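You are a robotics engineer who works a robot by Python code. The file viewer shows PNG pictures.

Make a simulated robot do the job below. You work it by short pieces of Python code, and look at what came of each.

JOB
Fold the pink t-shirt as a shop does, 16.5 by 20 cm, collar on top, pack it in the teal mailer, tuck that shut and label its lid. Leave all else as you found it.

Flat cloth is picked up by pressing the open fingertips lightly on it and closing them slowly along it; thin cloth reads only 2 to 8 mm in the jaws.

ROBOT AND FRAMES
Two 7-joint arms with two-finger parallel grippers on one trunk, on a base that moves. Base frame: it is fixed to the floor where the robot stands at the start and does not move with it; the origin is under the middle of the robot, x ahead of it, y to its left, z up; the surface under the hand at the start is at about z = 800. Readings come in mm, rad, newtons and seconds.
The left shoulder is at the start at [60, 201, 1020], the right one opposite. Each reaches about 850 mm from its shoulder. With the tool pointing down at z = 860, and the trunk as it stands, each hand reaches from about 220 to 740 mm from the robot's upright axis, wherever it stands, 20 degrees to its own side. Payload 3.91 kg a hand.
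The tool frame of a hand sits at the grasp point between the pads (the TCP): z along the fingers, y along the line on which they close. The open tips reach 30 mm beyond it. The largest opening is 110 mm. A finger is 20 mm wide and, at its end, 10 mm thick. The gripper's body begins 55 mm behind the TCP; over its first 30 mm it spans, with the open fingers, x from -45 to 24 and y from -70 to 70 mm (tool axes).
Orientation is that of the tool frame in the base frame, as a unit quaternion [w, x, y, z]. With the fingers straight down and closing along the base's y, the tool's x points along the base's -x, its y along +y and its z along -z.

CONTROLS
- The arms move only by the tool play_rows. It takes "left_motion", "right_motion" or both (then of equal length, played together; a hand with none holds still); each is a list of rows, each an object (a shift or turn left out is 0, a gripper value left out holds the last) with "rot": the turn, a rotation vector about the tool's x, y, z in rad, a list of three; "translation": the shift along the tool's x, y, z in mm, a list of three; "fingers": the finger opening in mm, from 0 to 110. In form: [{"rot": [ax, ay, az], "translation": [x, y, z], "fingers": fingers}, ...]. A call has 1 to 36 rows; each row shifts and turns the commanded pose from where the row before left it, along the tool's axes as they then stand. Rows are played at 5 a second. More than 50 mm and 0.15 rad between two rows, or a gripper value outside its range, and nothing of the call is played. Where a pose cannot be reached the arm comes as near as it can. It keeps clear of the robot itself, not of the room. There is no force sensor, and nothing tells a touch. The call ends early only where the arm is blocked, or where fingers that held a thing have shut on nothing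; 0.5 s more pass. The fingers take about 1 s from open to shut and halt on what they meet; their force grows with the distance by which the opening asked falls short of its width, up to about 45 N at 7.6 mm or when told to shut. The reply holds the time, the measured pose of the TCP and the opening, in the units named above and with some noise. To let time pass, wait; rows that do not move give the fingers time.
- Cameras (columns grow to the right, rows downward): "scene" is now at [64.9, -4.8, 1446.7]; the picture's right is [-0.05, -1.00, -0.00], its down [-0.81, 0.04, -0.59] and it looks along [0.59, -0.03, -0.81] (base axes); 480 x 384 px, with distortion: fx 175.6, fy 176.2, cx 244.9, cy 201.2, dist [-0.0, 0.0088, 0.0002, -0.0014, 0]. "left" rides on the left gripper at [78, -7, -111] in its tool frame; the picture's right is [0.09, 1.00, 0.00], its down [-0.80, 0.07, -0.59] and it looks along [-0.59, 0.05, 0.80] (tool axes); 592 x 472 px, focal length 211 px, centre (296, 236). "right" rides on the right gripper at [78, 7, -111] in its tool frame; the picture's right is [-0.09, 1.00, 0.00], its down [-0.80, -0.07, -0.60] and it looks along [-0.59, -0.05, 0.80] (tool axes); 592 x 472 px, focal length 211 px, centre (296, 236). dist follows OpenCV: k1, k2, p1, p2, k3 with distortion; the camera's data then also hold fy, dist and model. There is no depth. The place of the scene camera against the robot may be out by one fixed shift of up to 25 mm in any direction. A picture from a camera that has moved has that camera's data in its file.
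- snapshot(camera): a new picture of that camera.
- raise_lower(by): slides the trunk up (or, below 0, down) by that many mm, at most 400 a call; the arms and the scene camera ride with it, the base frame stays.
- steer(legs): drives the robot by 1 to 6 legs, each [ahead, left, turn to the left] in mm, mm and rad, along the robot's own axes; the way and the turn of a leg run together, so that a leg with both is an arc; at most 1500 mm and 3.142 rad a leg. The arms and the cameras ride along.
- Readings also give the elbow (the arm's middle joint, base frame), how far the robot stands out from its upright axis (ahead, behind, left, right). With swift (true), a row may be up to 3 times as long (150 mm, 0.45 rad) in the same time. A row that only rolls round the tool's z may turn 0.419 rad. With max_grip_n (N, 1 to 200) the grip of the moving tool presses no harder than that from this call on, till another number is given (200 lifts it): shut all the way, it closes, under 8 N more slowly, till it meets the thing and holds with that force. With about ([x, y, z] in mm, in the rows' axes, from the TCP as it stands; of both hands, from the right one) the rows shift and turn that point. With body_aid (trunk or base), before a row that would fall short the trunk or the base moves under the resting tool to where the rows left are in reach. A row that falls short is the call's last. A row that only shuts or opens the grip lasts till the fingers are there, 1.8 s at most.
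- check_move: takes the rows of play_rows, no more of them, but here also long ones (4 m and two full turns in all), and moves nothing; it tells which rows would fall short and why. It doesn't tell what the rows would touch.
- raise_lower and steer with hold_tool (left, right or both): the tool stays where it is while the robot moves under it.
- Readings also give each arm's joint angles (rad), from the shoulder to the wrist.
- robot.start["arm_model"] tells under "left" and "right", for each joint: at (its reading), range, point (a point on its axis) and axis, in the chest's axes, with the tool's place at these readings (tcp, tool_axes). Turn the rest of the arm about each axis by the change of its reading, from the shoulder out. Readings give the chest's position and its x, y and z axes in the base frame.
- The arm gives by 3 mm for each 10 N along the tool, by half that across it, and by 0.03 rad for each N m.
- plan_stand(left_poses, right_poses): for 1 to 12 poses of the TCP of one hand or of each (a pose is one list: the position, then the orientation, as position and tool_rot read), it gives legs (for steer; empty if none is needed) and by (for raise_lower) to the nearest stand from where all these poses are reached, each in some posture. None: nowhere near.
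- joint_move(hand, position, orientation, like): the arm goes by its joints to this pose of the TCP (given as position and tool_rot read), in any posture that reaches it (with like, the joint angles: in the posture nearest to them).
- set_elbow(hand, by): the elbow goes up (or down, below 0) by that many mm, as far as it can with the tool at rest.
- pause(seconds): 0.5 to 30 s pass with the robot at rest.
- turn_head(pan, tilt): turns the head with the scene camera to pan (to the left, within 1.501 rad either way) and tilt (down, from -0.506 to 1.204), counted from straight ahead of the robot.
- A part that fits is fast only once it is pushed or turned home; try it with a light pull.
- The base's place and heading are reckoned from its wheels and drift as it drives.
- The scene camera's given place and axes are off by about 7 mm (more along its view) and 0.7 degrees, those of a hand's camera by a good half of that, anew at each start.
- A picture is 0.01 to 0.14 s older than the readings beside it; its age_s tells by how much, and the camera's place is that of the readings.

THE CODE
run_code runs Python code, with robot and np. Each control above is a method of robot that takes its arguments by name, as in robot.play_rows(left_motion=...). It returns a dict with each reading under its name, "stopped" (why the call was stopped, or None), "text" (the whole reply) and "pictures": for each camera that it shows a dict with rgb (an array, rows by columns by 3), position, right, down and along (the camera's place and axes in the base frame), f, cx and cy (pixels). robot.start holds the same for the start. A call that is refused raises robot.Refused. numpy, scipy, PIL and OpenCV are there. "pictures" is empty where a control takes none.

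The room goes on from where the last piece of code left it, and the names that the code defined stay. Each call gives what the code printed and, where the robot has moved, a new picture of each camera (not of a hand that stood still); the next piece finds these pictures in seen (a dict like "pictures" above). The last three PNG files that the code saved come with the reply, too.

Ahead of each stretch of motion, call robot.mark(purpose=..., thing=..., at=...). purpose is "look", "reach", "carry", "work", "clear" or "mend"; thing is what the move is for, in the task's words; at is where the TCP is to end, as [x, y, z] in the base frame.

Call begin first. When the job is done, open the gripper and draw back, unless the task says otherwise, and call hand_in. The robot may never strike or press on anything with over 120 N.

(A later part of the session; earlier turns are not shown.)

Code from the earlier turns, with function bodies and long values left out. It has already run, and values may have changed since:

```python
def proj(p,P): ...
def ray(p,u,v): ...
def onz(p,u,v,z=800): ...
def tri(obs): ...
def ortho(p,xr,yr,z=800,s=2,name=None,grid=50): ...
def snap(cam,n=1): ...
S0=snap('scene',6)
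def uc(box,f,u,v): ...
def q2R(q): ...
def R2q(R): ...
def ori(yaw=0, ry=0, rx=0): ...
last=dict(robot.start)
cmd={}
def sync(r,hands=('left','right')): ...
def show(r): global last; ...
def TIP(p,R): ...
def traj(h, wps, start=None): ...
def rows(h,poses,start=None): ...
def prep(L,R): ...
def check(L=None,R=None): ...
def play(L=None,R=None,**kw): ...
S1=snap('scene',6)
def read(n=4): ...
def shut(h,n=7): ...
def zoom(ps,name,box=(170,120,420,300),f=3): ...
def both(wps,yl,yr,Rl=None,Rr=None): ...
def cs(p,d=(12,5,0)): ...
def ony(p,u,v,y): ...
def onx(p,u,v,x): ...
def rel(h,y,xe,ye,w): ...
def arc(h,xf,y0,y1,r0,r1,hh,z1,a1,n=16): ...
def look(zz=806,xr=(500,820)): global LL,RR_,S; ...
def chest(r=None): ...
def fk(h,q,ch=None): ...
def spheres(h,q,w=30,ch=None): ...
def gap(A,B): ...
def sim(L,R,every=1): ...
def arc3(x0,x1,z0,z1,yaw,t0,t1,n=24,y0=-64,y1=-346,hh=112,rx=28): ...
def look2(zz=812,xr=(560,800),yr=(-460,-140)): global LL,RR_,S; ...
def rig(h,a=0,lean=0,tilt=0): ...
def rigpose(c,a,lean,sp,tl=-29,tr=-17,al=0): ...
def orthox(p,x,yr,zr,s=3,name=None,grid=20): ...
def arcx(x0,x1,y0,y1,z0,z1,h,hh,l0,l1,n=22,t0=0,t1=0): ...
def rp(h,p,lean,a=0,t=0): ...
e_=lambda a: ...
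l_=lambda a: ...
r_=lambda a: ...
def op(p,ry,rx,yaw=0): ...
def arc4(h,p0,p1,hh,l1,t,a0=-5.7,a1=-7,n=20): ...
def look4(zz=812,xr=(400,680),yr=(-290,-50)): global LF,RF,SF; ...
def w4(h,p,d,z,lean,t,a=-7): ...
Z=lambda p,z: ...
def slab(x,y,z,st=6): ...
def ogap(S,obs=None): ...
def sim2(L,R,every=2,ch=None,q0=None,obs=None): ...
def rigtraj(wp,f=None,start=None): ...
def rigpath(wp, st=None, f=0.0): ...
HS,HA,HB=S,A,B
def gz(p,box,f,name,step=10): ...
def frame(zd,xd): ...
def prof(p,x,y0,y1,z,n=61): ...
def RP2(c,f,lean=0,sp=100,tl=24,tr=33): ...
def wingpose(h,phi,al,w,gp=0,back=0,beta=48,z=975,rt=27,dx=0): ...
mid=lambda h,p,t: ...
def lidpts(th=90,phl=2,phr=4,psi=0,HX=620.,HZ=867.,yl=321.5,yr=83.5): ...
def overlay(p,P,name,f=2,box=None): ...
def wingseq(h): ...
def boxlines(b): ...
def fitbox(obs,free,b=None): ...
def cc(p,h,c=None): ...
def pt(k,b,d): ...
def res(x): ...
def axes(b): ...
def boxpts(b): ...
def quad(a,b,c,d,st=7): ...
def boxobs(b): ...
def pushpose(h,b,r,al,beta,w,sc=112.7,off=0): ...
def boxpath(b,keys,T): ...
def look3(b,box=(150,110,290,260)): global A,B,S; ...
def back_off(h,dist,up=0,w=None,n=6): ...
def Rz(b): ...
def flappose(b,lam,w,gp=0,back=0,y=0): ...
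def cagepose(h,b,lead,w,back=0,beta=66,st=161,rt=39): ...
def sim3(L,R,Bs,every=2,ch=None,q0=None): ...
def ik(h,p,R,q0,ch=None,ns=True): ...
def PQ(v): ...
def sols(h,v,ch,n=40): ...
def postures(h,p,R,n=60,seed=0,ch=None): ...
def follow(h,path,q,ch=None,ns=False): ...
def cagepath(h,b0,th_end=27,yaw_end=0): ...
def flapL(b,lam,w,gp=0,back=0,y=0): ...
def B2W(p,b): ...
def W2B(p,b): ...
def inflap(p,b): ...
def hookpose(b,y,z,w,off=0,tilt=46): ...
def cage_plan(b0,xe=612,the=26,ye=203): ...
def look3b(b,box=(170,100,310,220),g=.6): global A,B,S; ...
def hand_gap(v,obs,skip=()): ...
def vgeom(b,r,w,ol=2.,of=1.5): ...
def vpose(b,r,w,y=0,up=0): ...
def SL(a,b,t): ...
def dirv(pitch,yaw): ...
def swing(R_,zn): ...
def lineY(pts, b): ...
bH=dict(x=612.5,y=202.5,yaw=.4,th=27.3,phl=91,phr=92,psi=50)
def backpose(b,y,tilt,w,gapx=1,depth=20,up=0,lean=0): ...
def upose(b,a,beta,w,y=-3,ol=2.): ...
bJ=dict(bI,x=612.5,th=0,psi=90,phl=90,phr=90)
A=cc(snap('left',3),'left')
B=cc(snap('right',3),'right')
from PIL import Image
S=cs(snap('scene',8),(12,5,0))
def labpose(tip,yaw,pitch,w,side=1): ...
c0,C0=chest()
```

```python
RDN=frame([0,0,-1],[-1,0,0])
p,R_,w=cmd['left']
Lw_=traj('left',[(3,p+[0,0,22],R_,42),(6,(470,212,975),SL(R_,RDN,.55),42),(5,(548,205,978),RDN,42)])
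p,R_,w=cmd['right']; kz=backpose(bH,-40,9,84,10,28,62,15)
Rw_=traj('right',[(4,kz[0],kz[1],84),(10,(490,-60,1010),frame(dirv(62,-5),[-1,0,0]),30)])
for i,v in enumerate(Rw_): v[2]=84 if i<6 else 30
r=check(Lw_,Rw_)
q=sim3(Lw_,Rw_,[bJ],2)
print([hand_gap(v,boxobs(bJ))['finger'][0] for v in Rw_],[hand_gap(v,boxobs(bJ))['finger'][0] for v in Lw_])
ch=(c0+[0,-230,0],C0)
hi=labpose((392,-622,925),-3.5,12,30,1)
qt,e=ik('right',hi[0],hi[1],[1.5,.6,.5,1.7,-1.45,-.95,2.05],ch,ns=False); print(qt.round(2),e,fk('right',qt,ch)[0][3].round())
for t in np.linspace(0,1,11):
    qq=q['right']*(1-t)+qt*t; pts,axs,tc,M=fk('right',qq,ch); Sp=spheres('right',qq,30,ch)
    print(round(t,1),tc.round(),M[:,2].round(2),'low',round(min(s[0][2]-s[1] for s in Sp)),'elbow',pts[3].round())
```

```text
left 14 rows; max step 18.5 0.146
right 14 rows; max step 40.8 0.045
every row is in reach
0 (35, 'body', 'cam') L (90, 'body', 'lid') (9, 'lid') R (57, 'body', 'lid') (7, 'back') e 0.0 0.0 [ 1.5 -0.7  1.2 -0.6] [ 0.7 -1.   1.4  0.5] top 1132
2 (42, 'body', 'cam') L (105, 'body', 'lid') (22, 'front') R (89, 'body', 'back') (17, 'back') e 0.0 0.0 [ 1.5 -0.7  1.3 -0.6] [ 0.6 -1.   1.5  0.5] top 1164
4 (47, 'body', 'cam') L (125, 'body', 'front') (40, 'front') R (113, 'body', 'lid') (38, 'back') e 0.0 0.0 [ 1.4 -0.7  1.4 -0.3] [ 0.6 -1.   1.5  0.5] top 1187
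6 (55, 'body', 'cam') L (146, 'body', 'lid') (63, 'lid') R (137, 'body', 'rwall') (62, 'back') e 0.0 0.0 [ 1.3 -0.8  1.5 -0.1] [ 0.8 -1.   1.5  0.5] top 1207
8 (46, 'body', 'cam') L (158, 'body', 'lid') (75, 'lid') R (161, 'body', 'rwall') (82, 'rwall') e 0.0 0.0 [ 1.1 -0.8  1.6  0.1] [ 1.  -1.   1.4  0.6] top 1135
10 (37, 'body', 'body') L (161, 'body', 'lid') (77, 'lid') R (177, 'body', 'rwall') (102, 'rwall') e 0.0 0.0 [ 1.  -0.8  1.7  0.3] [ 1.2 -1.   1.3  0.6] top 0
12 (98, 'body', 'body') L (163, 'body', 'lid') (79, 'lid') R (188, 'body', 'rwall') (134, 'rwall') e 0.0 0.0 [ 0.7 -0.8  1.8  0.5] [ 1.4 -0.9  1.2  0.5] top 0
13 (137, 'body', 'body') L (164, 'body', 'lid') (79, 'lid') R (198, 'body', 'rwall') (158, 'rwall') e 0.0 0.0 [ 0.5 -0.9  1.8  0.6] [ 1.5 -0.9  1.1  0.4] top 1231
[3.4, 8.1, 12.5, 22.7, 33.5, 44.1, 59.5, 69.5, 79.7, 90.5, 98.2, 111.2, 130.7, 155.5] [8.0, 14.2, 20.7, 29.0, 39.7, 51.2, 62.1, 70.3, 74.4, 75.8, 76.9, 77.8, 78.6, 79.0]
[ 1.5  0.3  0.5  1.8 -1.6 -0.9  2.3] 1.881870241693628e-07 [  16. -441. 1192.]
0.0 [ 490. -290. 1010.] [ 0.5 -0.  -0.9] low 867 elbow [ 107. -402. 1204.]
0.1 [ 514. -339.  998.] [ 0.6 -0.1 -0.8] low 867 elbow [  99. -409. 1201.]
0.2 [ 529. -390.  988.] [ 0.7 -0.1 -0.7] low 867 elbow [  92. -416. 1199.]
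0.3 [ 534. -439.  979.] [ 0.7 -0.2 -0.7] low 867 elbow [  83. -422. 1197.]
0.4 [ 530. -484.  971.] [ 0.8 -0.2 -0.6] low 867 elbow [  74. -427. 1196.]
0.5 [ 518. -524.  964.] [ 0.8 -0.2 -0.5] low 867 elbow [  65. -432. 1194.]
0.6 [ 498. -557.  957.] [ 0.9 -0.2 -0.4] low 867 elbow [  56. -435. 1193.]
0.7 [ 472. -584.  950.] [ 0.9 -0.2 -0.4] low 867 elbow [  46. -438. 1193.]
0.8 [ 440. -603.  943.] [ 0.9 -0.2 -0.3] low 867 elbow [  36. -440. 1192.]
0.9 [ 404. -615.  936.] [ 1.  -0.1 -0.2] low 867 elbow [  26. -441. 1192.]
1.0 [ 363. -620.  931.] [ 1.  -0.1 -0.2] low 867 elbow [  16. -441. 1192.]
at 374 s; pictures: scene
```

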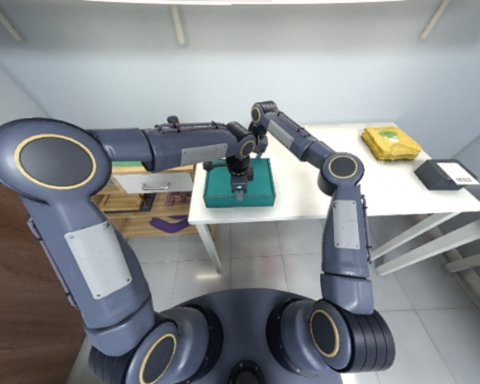

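```python
robot.mark(purpose='clear',thing="let go of the shut mailer",at=[float(a) for a in Lw_[-1][0]])
r=play(Lw_,Rw_)
look3b(bJ,g=.9)
```

```text
t 377.0 stopped None base [-50.1, 200.8, 0.003] chest z 929.3
  left [548.5 205.7 978.1] err [0.5 0.7 0.1] [-0. -0. -0.] w 41.7 elb [270.0, 344.0, 1137.0] q [-0.461, 1.03, 0.049, 0.552, -0.354, 1.721, 0.464]
  right [ 490.2  -59.  1010. ] err [ 0.2  1.  -0. ] [-0.  0. -0.] w 30.4 elb [113.1, -191.0, 1188.0] q [0.74, 0.417, 1.162, 1.548, -0.97, 1.173, 0.508]
   ["left joints allow a turn about the tool's z of: [3.491, -2.618]", "right joints allow a turn about the tool's z of: [2.618, -3.665]"]
at 377 s; pictures: scene, right, left, a.png, b.png, c.png
```

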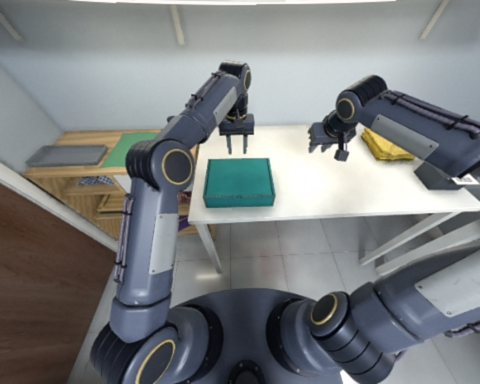

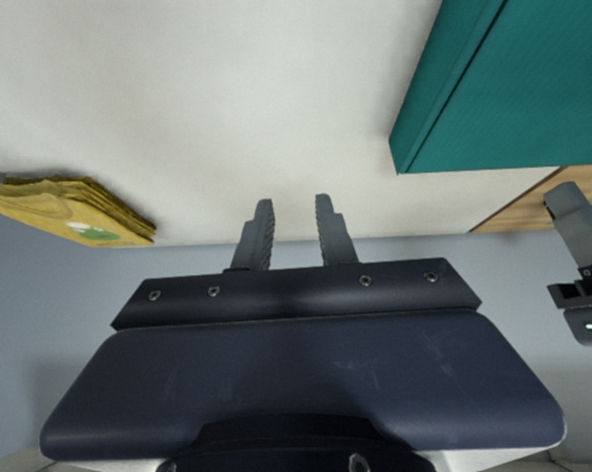

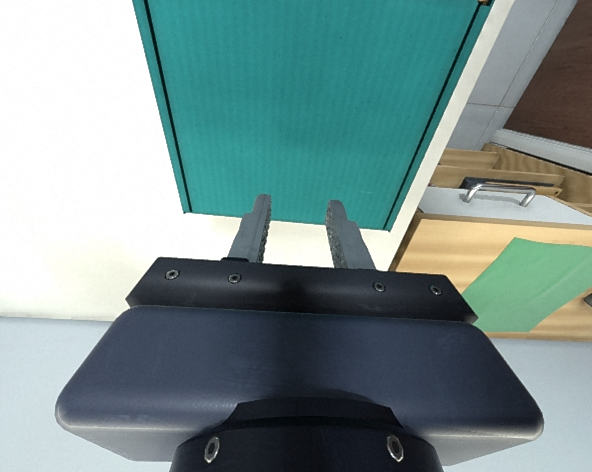

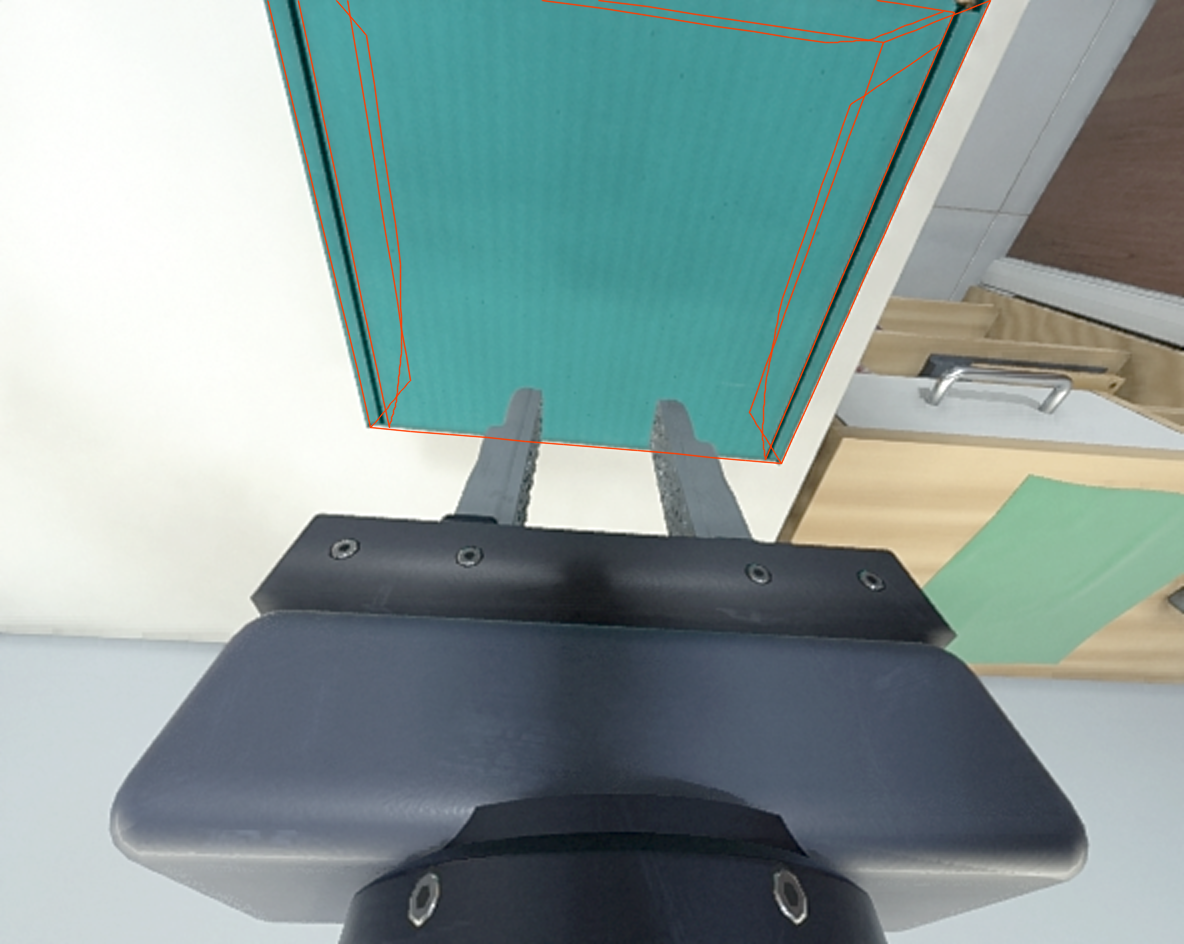

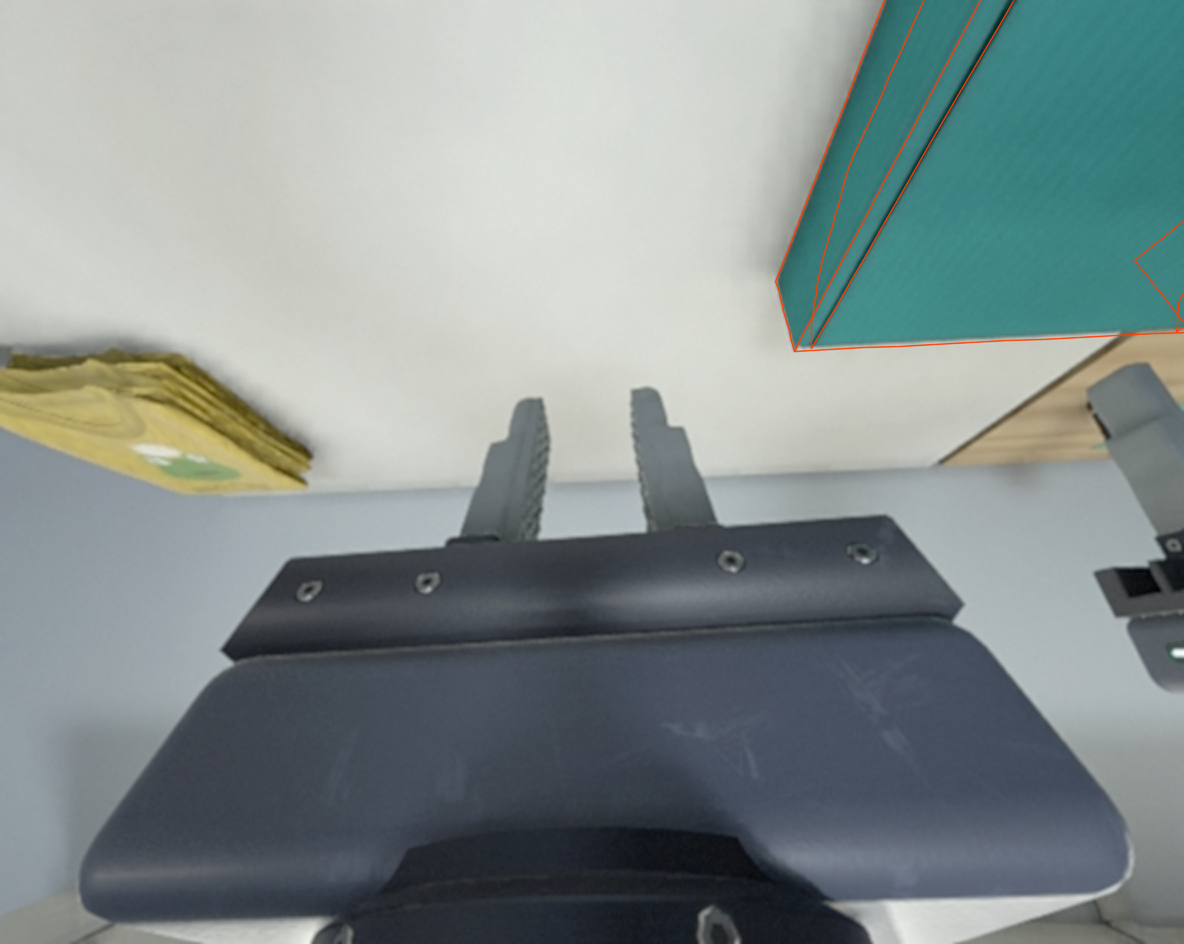

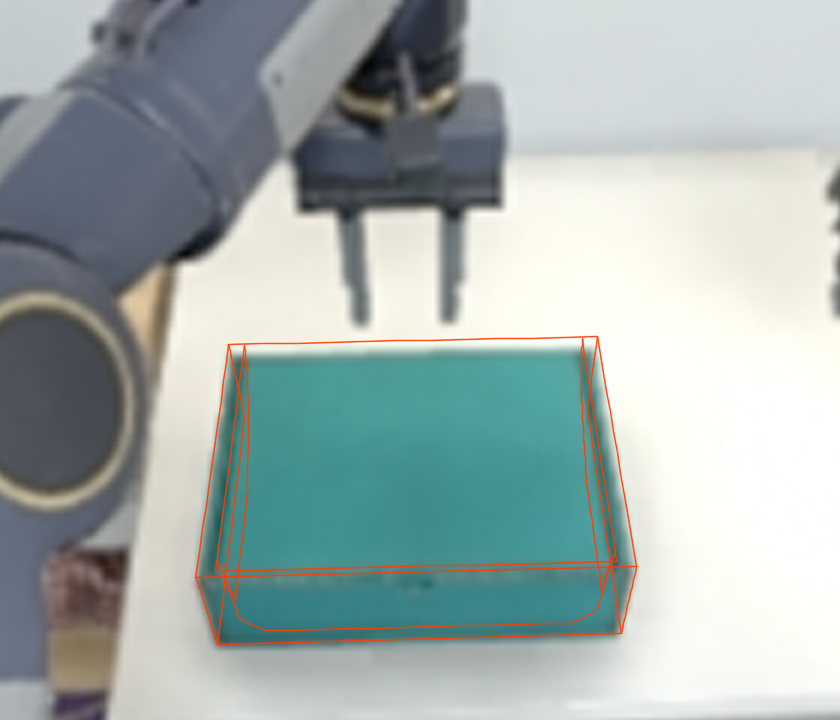

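```python
AS,BS=A,B
robot.mark(purpose='reach',thing="the label on its dispenser",at=[float(a) for a in hi[0]])
r=robot.steer(legs=[[0,-230,0]],hold_tool='left'); sync(r); show(r)
ch=chest()
qt,e=ik('right',hi[0],hi[1],[1.5,.5,.5,1.7,-1.5,-.95,2.15],ch,ns=False); print(qt.round(2),e,fk('right',qt,ch)[0][3].round())
qn=np.array(last['right_joint angles'])
for t in np.linspace(0,1,11):
    qq=qn*(1-t)+qt*t; pts,axs,tc,M=fk('right',qq,ch); Sp=[s for s in spheres('right',qq,30,ch) if s[0][0]>330]
    print(round(t,1),tc.round(),M[:,2].round(2),'low',round(min(s[0][2]-s[1] for s in Sp)),'elbow',pts[3].round())
look3b(bJ,(120,100,260,220),g=.9)
```

```text
t 382.1 stopped None base [-48.2, -18.7, 0.006] chest z 929.3
  left [548.8 211.8 977.8] err [0. 0. 0.] [0. 0. 0.] w 41.7 elb [236.0, 244.0, 1174.0] q [-0.106, 0.733, 0.007, 0.843, -0.354, 1.602, 0.103]
  right [ 491.1 -283.  1010.3] err [0. 0. 0.] [0. 0. 0.] w 30.4 elb [115.0, -415.0, 1188.0] q [0.74, 0.419, 1.161, 1.545, -0.97, 1.176, 0.506]
[ 1.5  0.3  0.5  1.8 -1.6 -0.9  2.3] 8.67041826549954e-09 [  17. -437. 1191.]
0.0 [ 489. -283. 1011.] [ 0.5 -0.  -0.9] low 982 elbow [ 115. -415. 1188.]
0.1 [ 515. -330.  998.] [ 0.6 -0.1 -0.8] low 970 elbow [ 106. -421. 1187.]
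0.2 [ 532. -379.  986.] [ 0.7 -0.1 -0.7] low 958 elbow [  96. -427. 1186.]
0.3 [ 538. -427.  977.] [ 0.7 -0.1 -0.7] low 947 elbow [  86. -431. 1185.]
0.4 [ 535. -473.  968.] [ 0.8 -0.2 -0.6] low 937 elbow [  76. -434. 1185.]
0.5 [ 524. -514.  961.] [ 0.8 -0.2 -0.5] low 929 elbow [  66. -437. 1186.]
0.6 [ 504. -549.  954.] [ 0.9 -0.2 -0.4] low 920 elbow [  56. -439. 1186.]
0.7 [ 477. -578.  947.] [ 0.9 -0.2 -0.4] low 910 elbow [  46. -439. 1187.]
0.8 [ 444. -599.  941.] [ 0.9 -0.1 -0.3] low 896 elbow [  36. -439. 1188.]
0.9 [ 406. -613.  935.] [ 1.  -0.1 -0.2] low 900 elbow [  27. -439. 1189.]
1.0 [ 363. -620.  931.] [ 1.  -0.1 -0.2] low 897 elbow [  17. -437. 1191.]
at 382 s; pictures: scene, right, left, a.png, b.png, c.png
```

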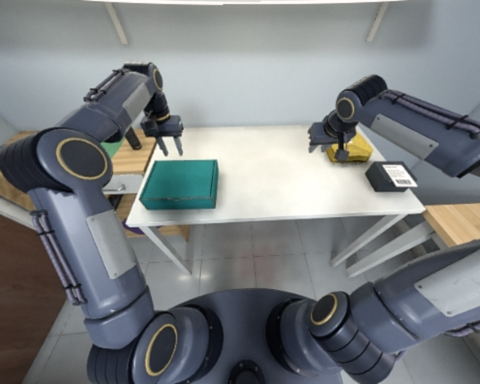

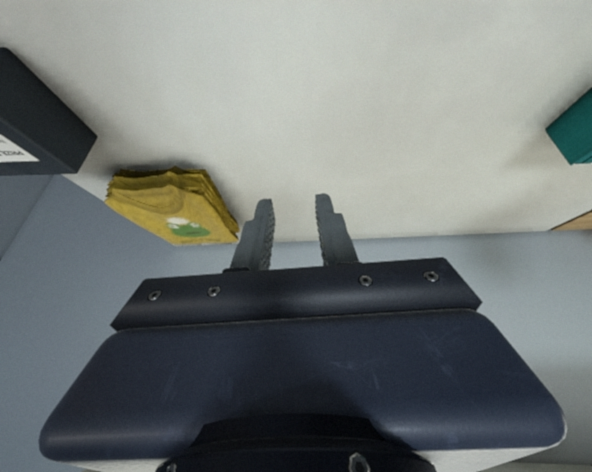

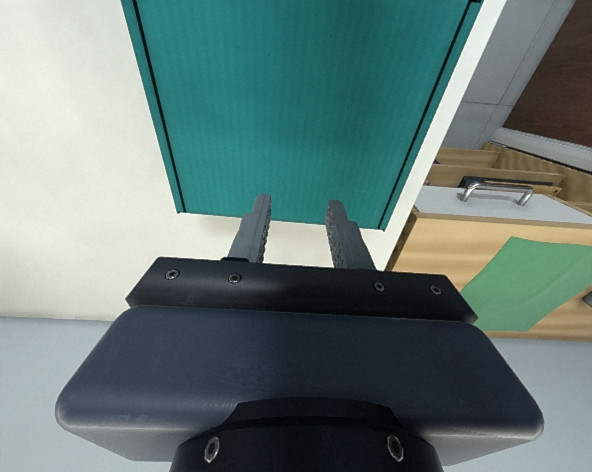

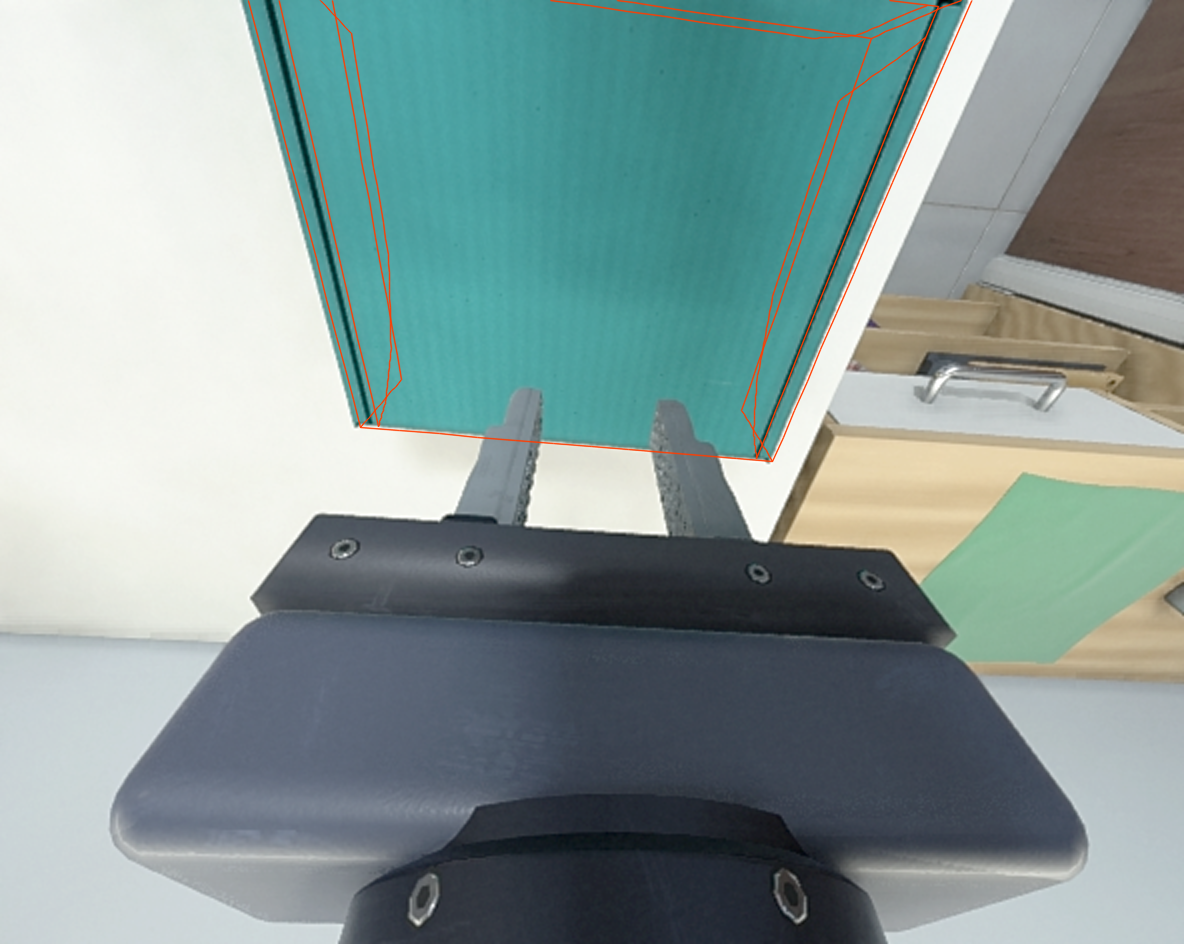

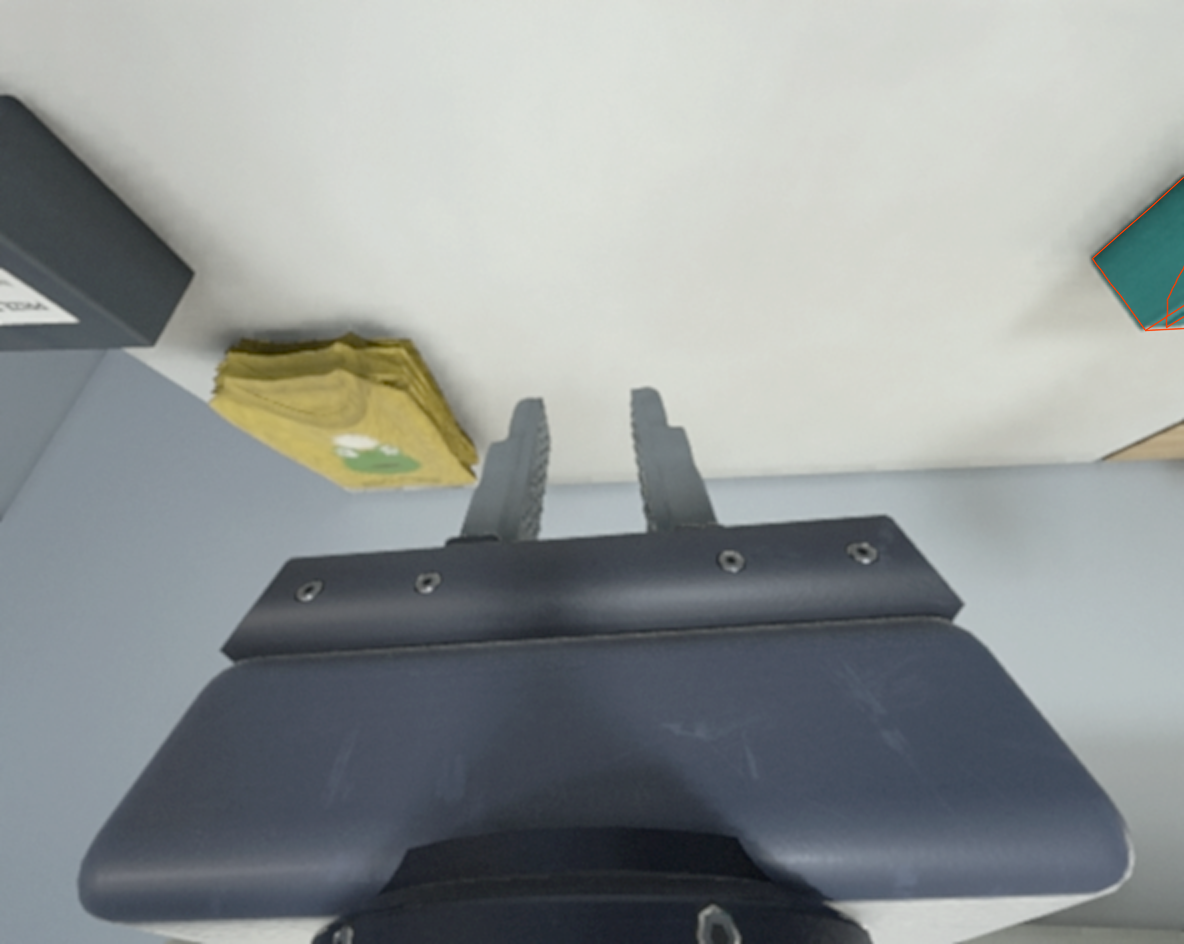

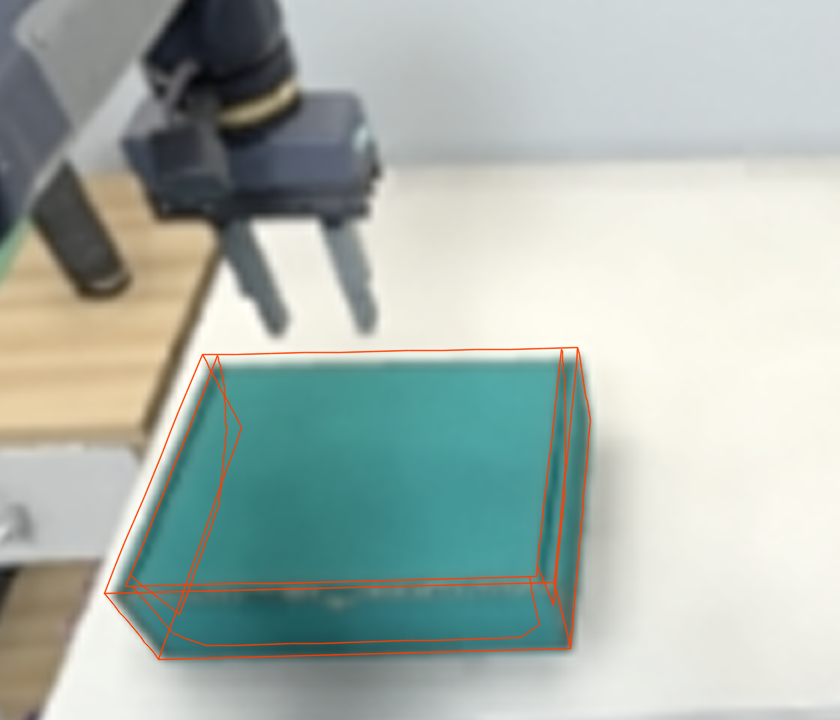

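```python
B_mid=B
pq=PQ(hi); print(pq)
r=robot.joint_move(hand='right',position=pq[:3],orientation=pq[3:],like=[float(a) for a in qt]); sync(r,('right',)); show(r)
B=cc(snap('right',3),'right'); S=cs(snap('scene',6),(12,5,0))
LAB=np.array([[423,-602,871],[541,-609,871],[537,-689,871],[419,-682,871],[423,-602,871]],float)
overlay(B,{'lab':list(LAB),'edge':[np.array([357,-500,800.]),np.array([357,-725,800.]),np.array([600,-725,800.])]},'a.png',2); gz(S,(350,140,450,230),9,'b.png',10)
```

```text
[362.7103052514419, -620.2085655257703, 931.2373507245328, 0.4583787035957415, 0.5660505576866043, 0.5324871937911407, 0.4311996274128813]
t 385.6 stopped None base [-48.2, -18.6, 0.006] chest z 929.5
  left [548.7 211.2 977.8] err [-0.1 -0.6  0. ] [0. 0. 0.] w 41.7 elb [236.0, 244.0, 1173.0] q [-0.106, 0.735, 0.007, 0.841, -0.354, 1.602, 0.103]
  right [ 362.3 -620.3  930.7] err [0. 0. 0.] [0. 0. 0.] w 30.4 elb [19.0, -435.0, 1193.0] q [1.518, 0.33, 0.431, 1.759, -1.559, -0.902, 2.307]
at 386 s; pictures: scene, right, a.png, b.png
```

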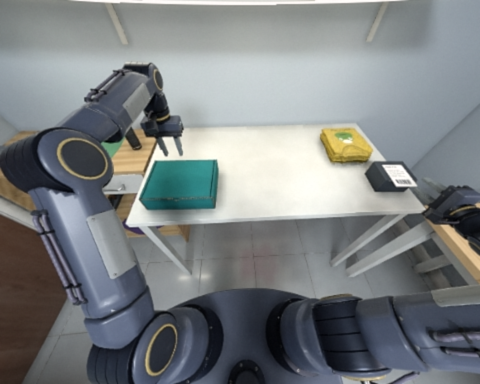

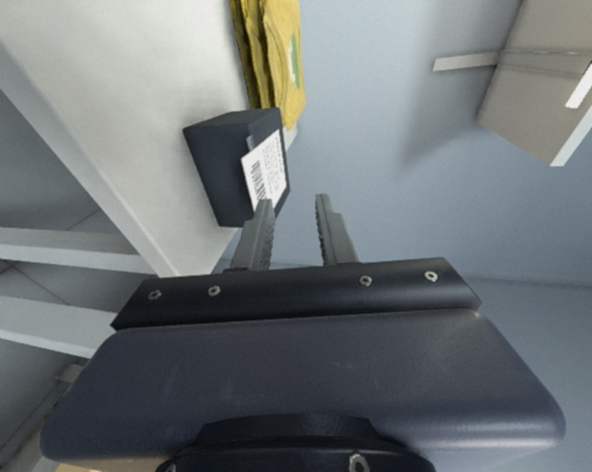

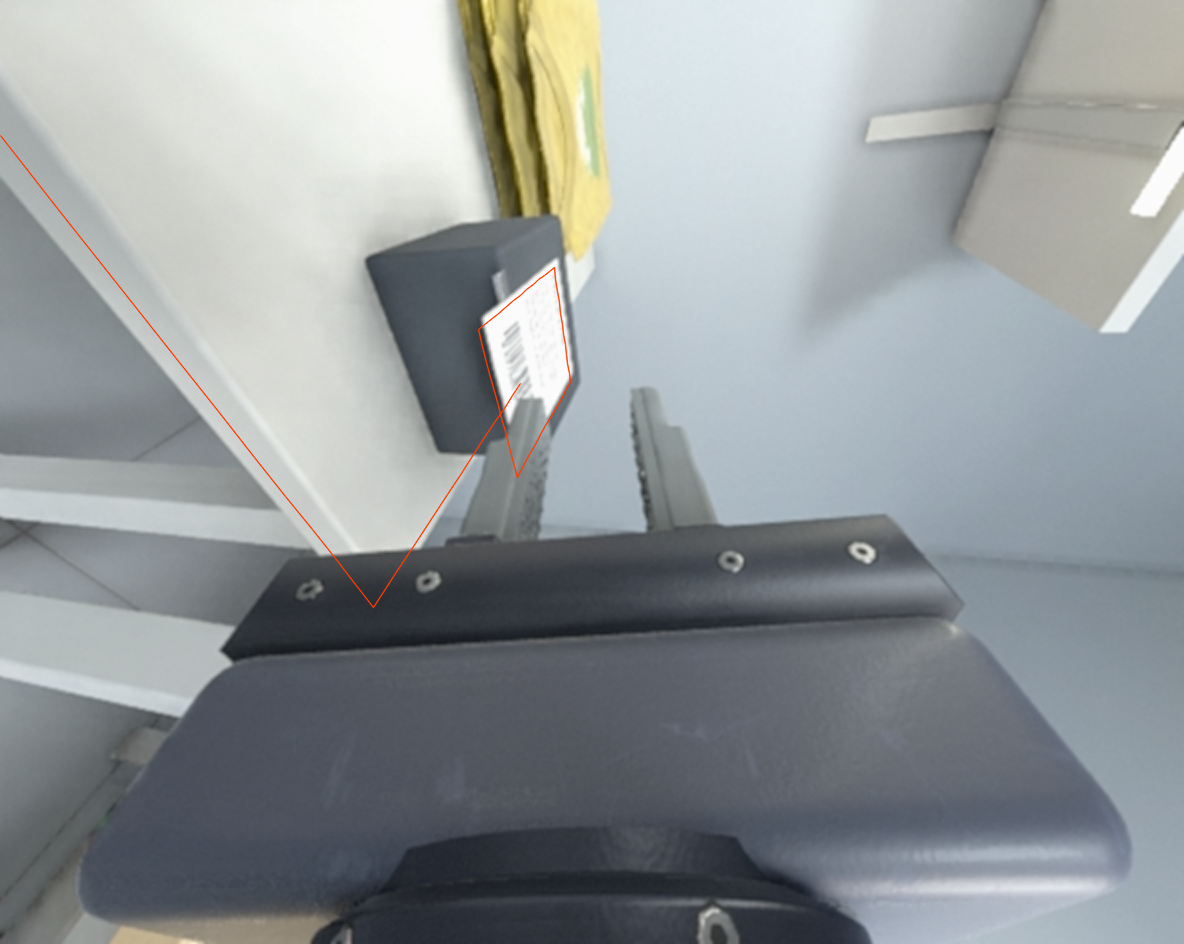

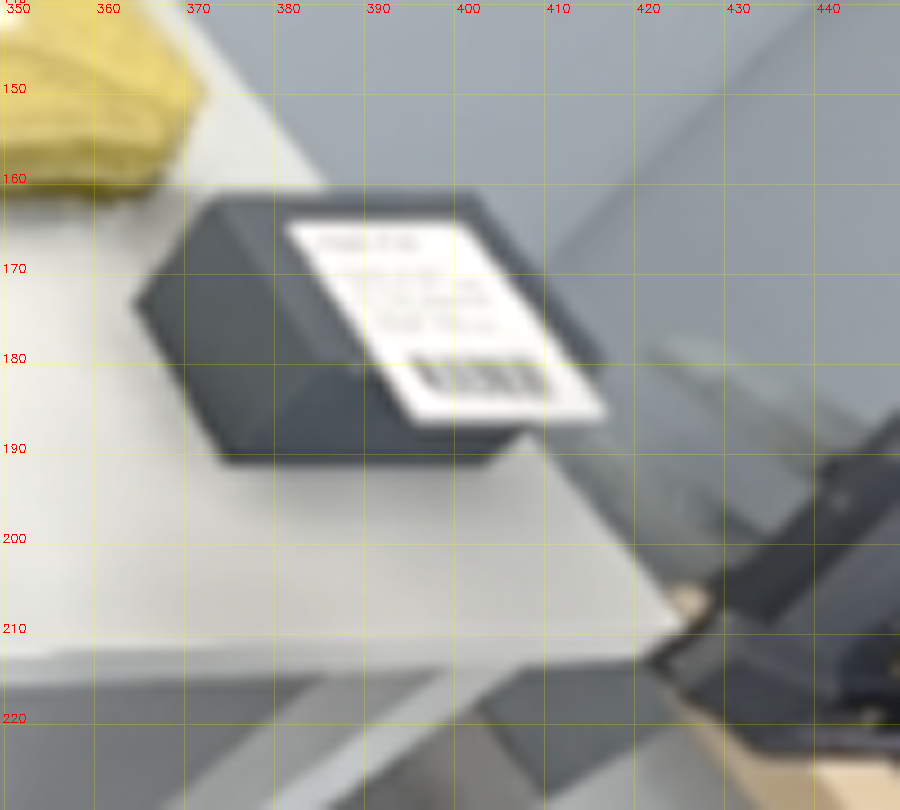

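```python
B_hi=B
gz(B,(170,90,310,240),7,'a.png',10)
print([onz(B,u,v,800).round(1) for u,v in[(20,55),(90,158),(165,260)]])
print([onz(B_mid,u,v,871).round(1) for u,v in[(39,160.5)]],onz(B_mid,97,136,800).round(1),onz(B_mid,4,47,800).round(1))
```

```text
[array([ 369. , -521.8,  800. ]), array([ 366.5, -572.5,  800. ]), array([ 366.4, -667.9,  800. ])]
[array([ 544.1, -612.2,  871. ])] [ 568.  -588.1  800. ] [ 460.1 -584.2  800. ]
at 386 s; pictures: a.png
```

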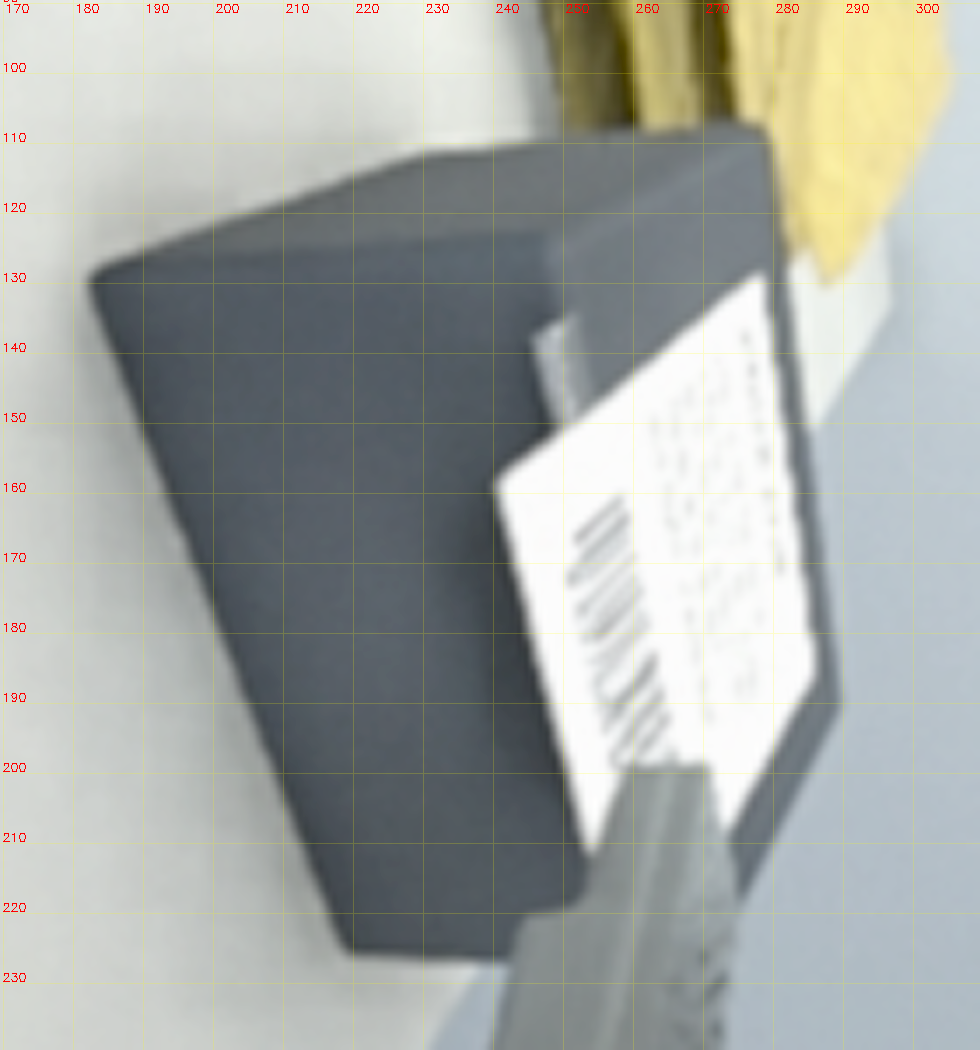

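```python
print('farL',tri([(B,278.5,128.5),(B_mid,39,160.5),(HB,128,167),(HA,448,238)]))
print('nearL',tri([(B,240,158.5),(HB,23,70.5)]))
print('farR',tri([(B,286,186),(HB,69,172.5),(HA,499,245)]))
print('peel',tri([(B,245.5,138),(HB,67,100)]))
print('disp near bottom',onz(B,182.5,129,800).round(1),onz(B,219,225.5,800).round(1))
pre=labpose((402,-639,874),-3.3,4,30.4,1)
Ra_=traj('right',[(5,pre[0],pre[1],None)])
r=check(None,Ra_)
robot.mark(purpose='reach',thing="the label's free end",at=[float(a) for a in pre[0]])
r=play(None,Ra_)
B=cc(snap('right',3),'right'); B_pre=B
gz(B,(220,100,360,240),7,'a.png',10)
```

```text
farL (array([ 539.9, -604.7,  875.1]), [array([0.3, 1.1]), array([-0.2, -0.4]), array([1.6, 0.6]), array([-0.1,  0.5])])
nearL (array([ 422.3, -597.3,  875. ]), [array([1. , 0.6]), array([ 0.8, -0.8])])
farR (array([ 535.5, -681.8,  875. ]), [array([0.4, 0.7]), array([ 2.5, -0.6]), array([1.1, 0.7])])
peel (array([ 449. , -589.4,  872.6]), [array([2.1, 1.3]), array([ 1.5, -1.7])])
disp near bottom [ 461.8 -579.5  800. ] [ 454.4 -695.2  800. ]
right 5 rows; max step 11.6 0.028
every row is in reach
t 387.0 stopped None base [-48.2, -18.6, 0.006] chest z 929.5
  left [548.7 211.2 977.9] err [-0.1 -0.6  0.1] [0. 0. 0.] w 41.7 elb [236.0, 244.0, 1174.0] q [-0.106, 0.735, 0.009, 0.841, -0.354, 1.602, 0.103]
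  right [ 372.4 -637.2  875.9] err [ 0.3  0.1 -0.2] [-0.  0.  0.] w 30.4 elb [23.0, -492.0, 1134.0] q [1.517, 0.571, 0.438, 1.688, -1.452, -1.007, 2.065]
   ["right joints allow a turn about the tool's z of: [0.873, -5.061]"]
at 387 s; pictures: scene, right, a.png
```

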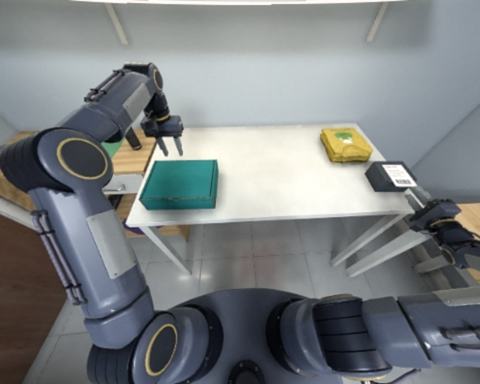

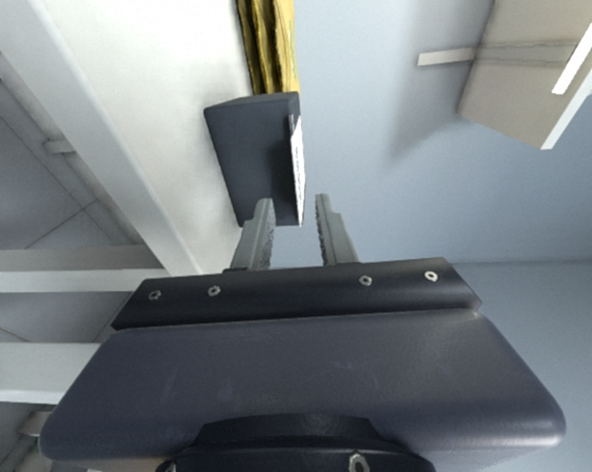

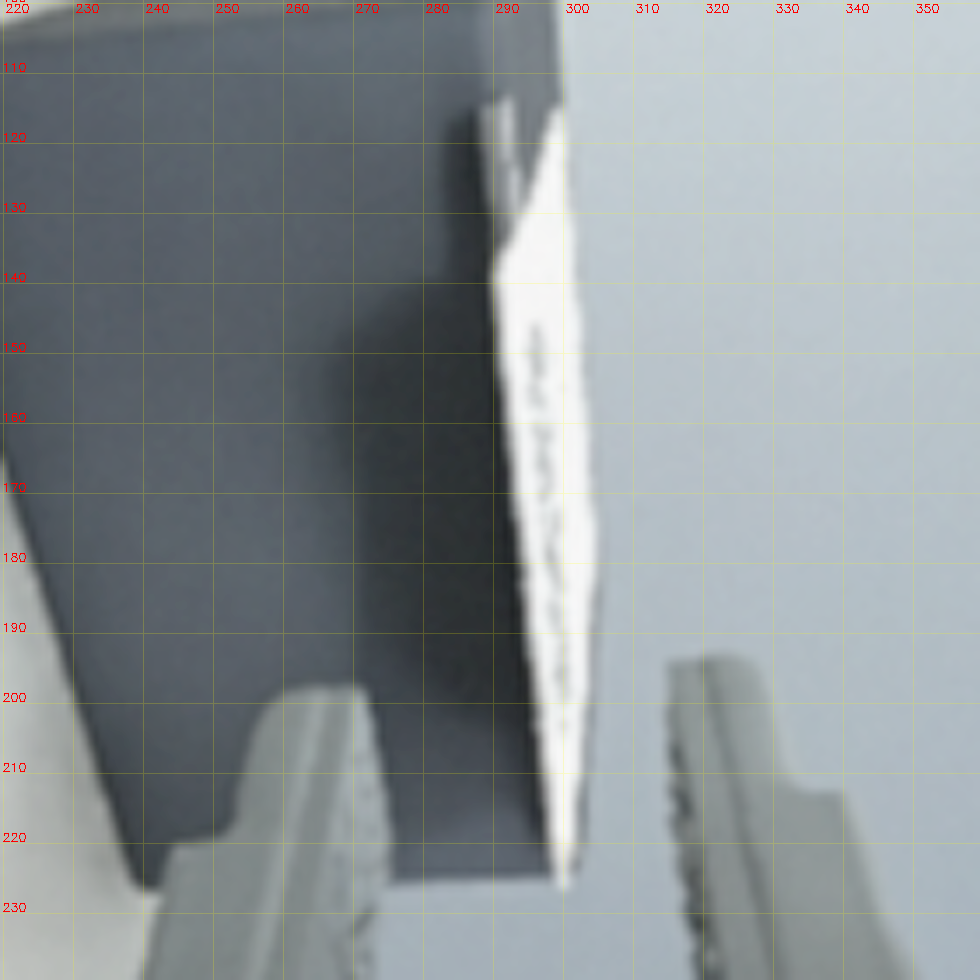

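```python
nl=tri([(B,290,139),(B_hi,240,158.5)]); print('nearL',nl)
print('farL',tri([(B,299.5,114.5),(B_hi,278.5,128.5)]))
print('peel',tri([(B,288.3,114.5),(B_hi,245.5,138)]))
for z in(873,874,875,876): print(z,onz(B_hi,240,158.5,z).round(1),onz(B_hi,253.5,210,z).round(1),onz(B_hi,278.5,128.5,z).round(1),onz(B_hi,286,186,z).round(1))
for x in(415,418,421): print('nearR',onx(B,300,226.5,x).round(1),'nearL',onx(B,290,139,x+4).round(1))
p,R_,w=cmd['right']; print([proj(B,np.array(last['right_position'])+R_.apply([10,s*15.2,30])).round(1) for s in(-1,1)])
```

```text
nearL (array([ 423.4, -597.5,  873.6]), [array([-0.1, -0.4]), array([0.1, 0.4])])
farL (array([ 542.5, -604.3,  874.2]), [array([-0.1, -0.3]), array([0.1, 0.3])])
peel (array([ 446.6, -587.1,  871.9]), [array([0.2, 0.6]), array([-0.2, -0.5])])
873 [ 424.6 -597.6  873. ] [ 422.6 -648.2  873. ] [ 546.2 -604.9  873. ] [ 540.2 -683.2  873. ]
874 [ 422.7 -596.9  874. ] [ 420.7 -646.9  874. ] [ 542.9 -604.1  874. ] [ 537.1 -681.5  874. ]
875 [ 420.9 -596.3  875. ] [ 418.9 -645.7  875. ] [ 539.7 -603.4  875. ] [ 533.9 -679.9  875. ]
876 [ 419.  -595.6  876. ] [ 417.1 -644.5  876. ] [ 536.5 -602.6  876. ] [ 530.7 -678.3  876. ]
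nearR [ 415.  -669.1  874.8] nearL [ 419.  -596.6  874.2]
nearR [ 418.  -671.4  874.4] nearL [ 422.  -597.4  873.8]
nearR [ 421.  -673.7  874.1] nearL [ 425.  -598.2  873.5]
[array([272.2, 194.9]), array([314., 191.])]
at 387 s; pictures: none, as the robot has not moved
```

```python
pk=labpose((436,-636.6,873.3),-3.3,2.5,30.4,1)
Rp=traj('right',[(4,pk[0],pk[1],None)]); Rp+= [[pk[0],pk[1],0.]]
robot.mark(purpose='reach',thing="the label's free end",at=[float(a) for a in pk[0]])
r=play(None,Rp,max_grip_n=25)
B=cc(snap('right',3),'right'); B_pk=B; S=cs(snap('scene',6),(12,5,0)); S_pk=S
gz(B,(180,60,380,270),5,'a.png',10); gz(S,(350,140,450,230),9,'b.png',10)
```

```text
t 389.9 stopped None base [-48.2, -18.6, 0.006] chest z 929.5
  left [548.6 211.2 977.8] err [-0.2 -0.6  0. ] [0. 0. 0.] w 41.7 elb [236.0, 244.0, 1174.0] q [-0.106, 0.735, 0.007, 0.841, -0.354, 1.602, 0.103]
  right [ 405.9 -635.   876.6] err [-0.2 -0.1  2. ] [-0.  0. -0.] w 0.3 elb [37.0, -500.0, 1122.0] q [1.45, 0.618, 0.457, 1.641, -1.4, -0.963, 2.023]
   ["right joints allow a turn about the tool's z of: [0.873, -5.061]"]
at 390 s; pictures: scene, right, a.png, b.png
```

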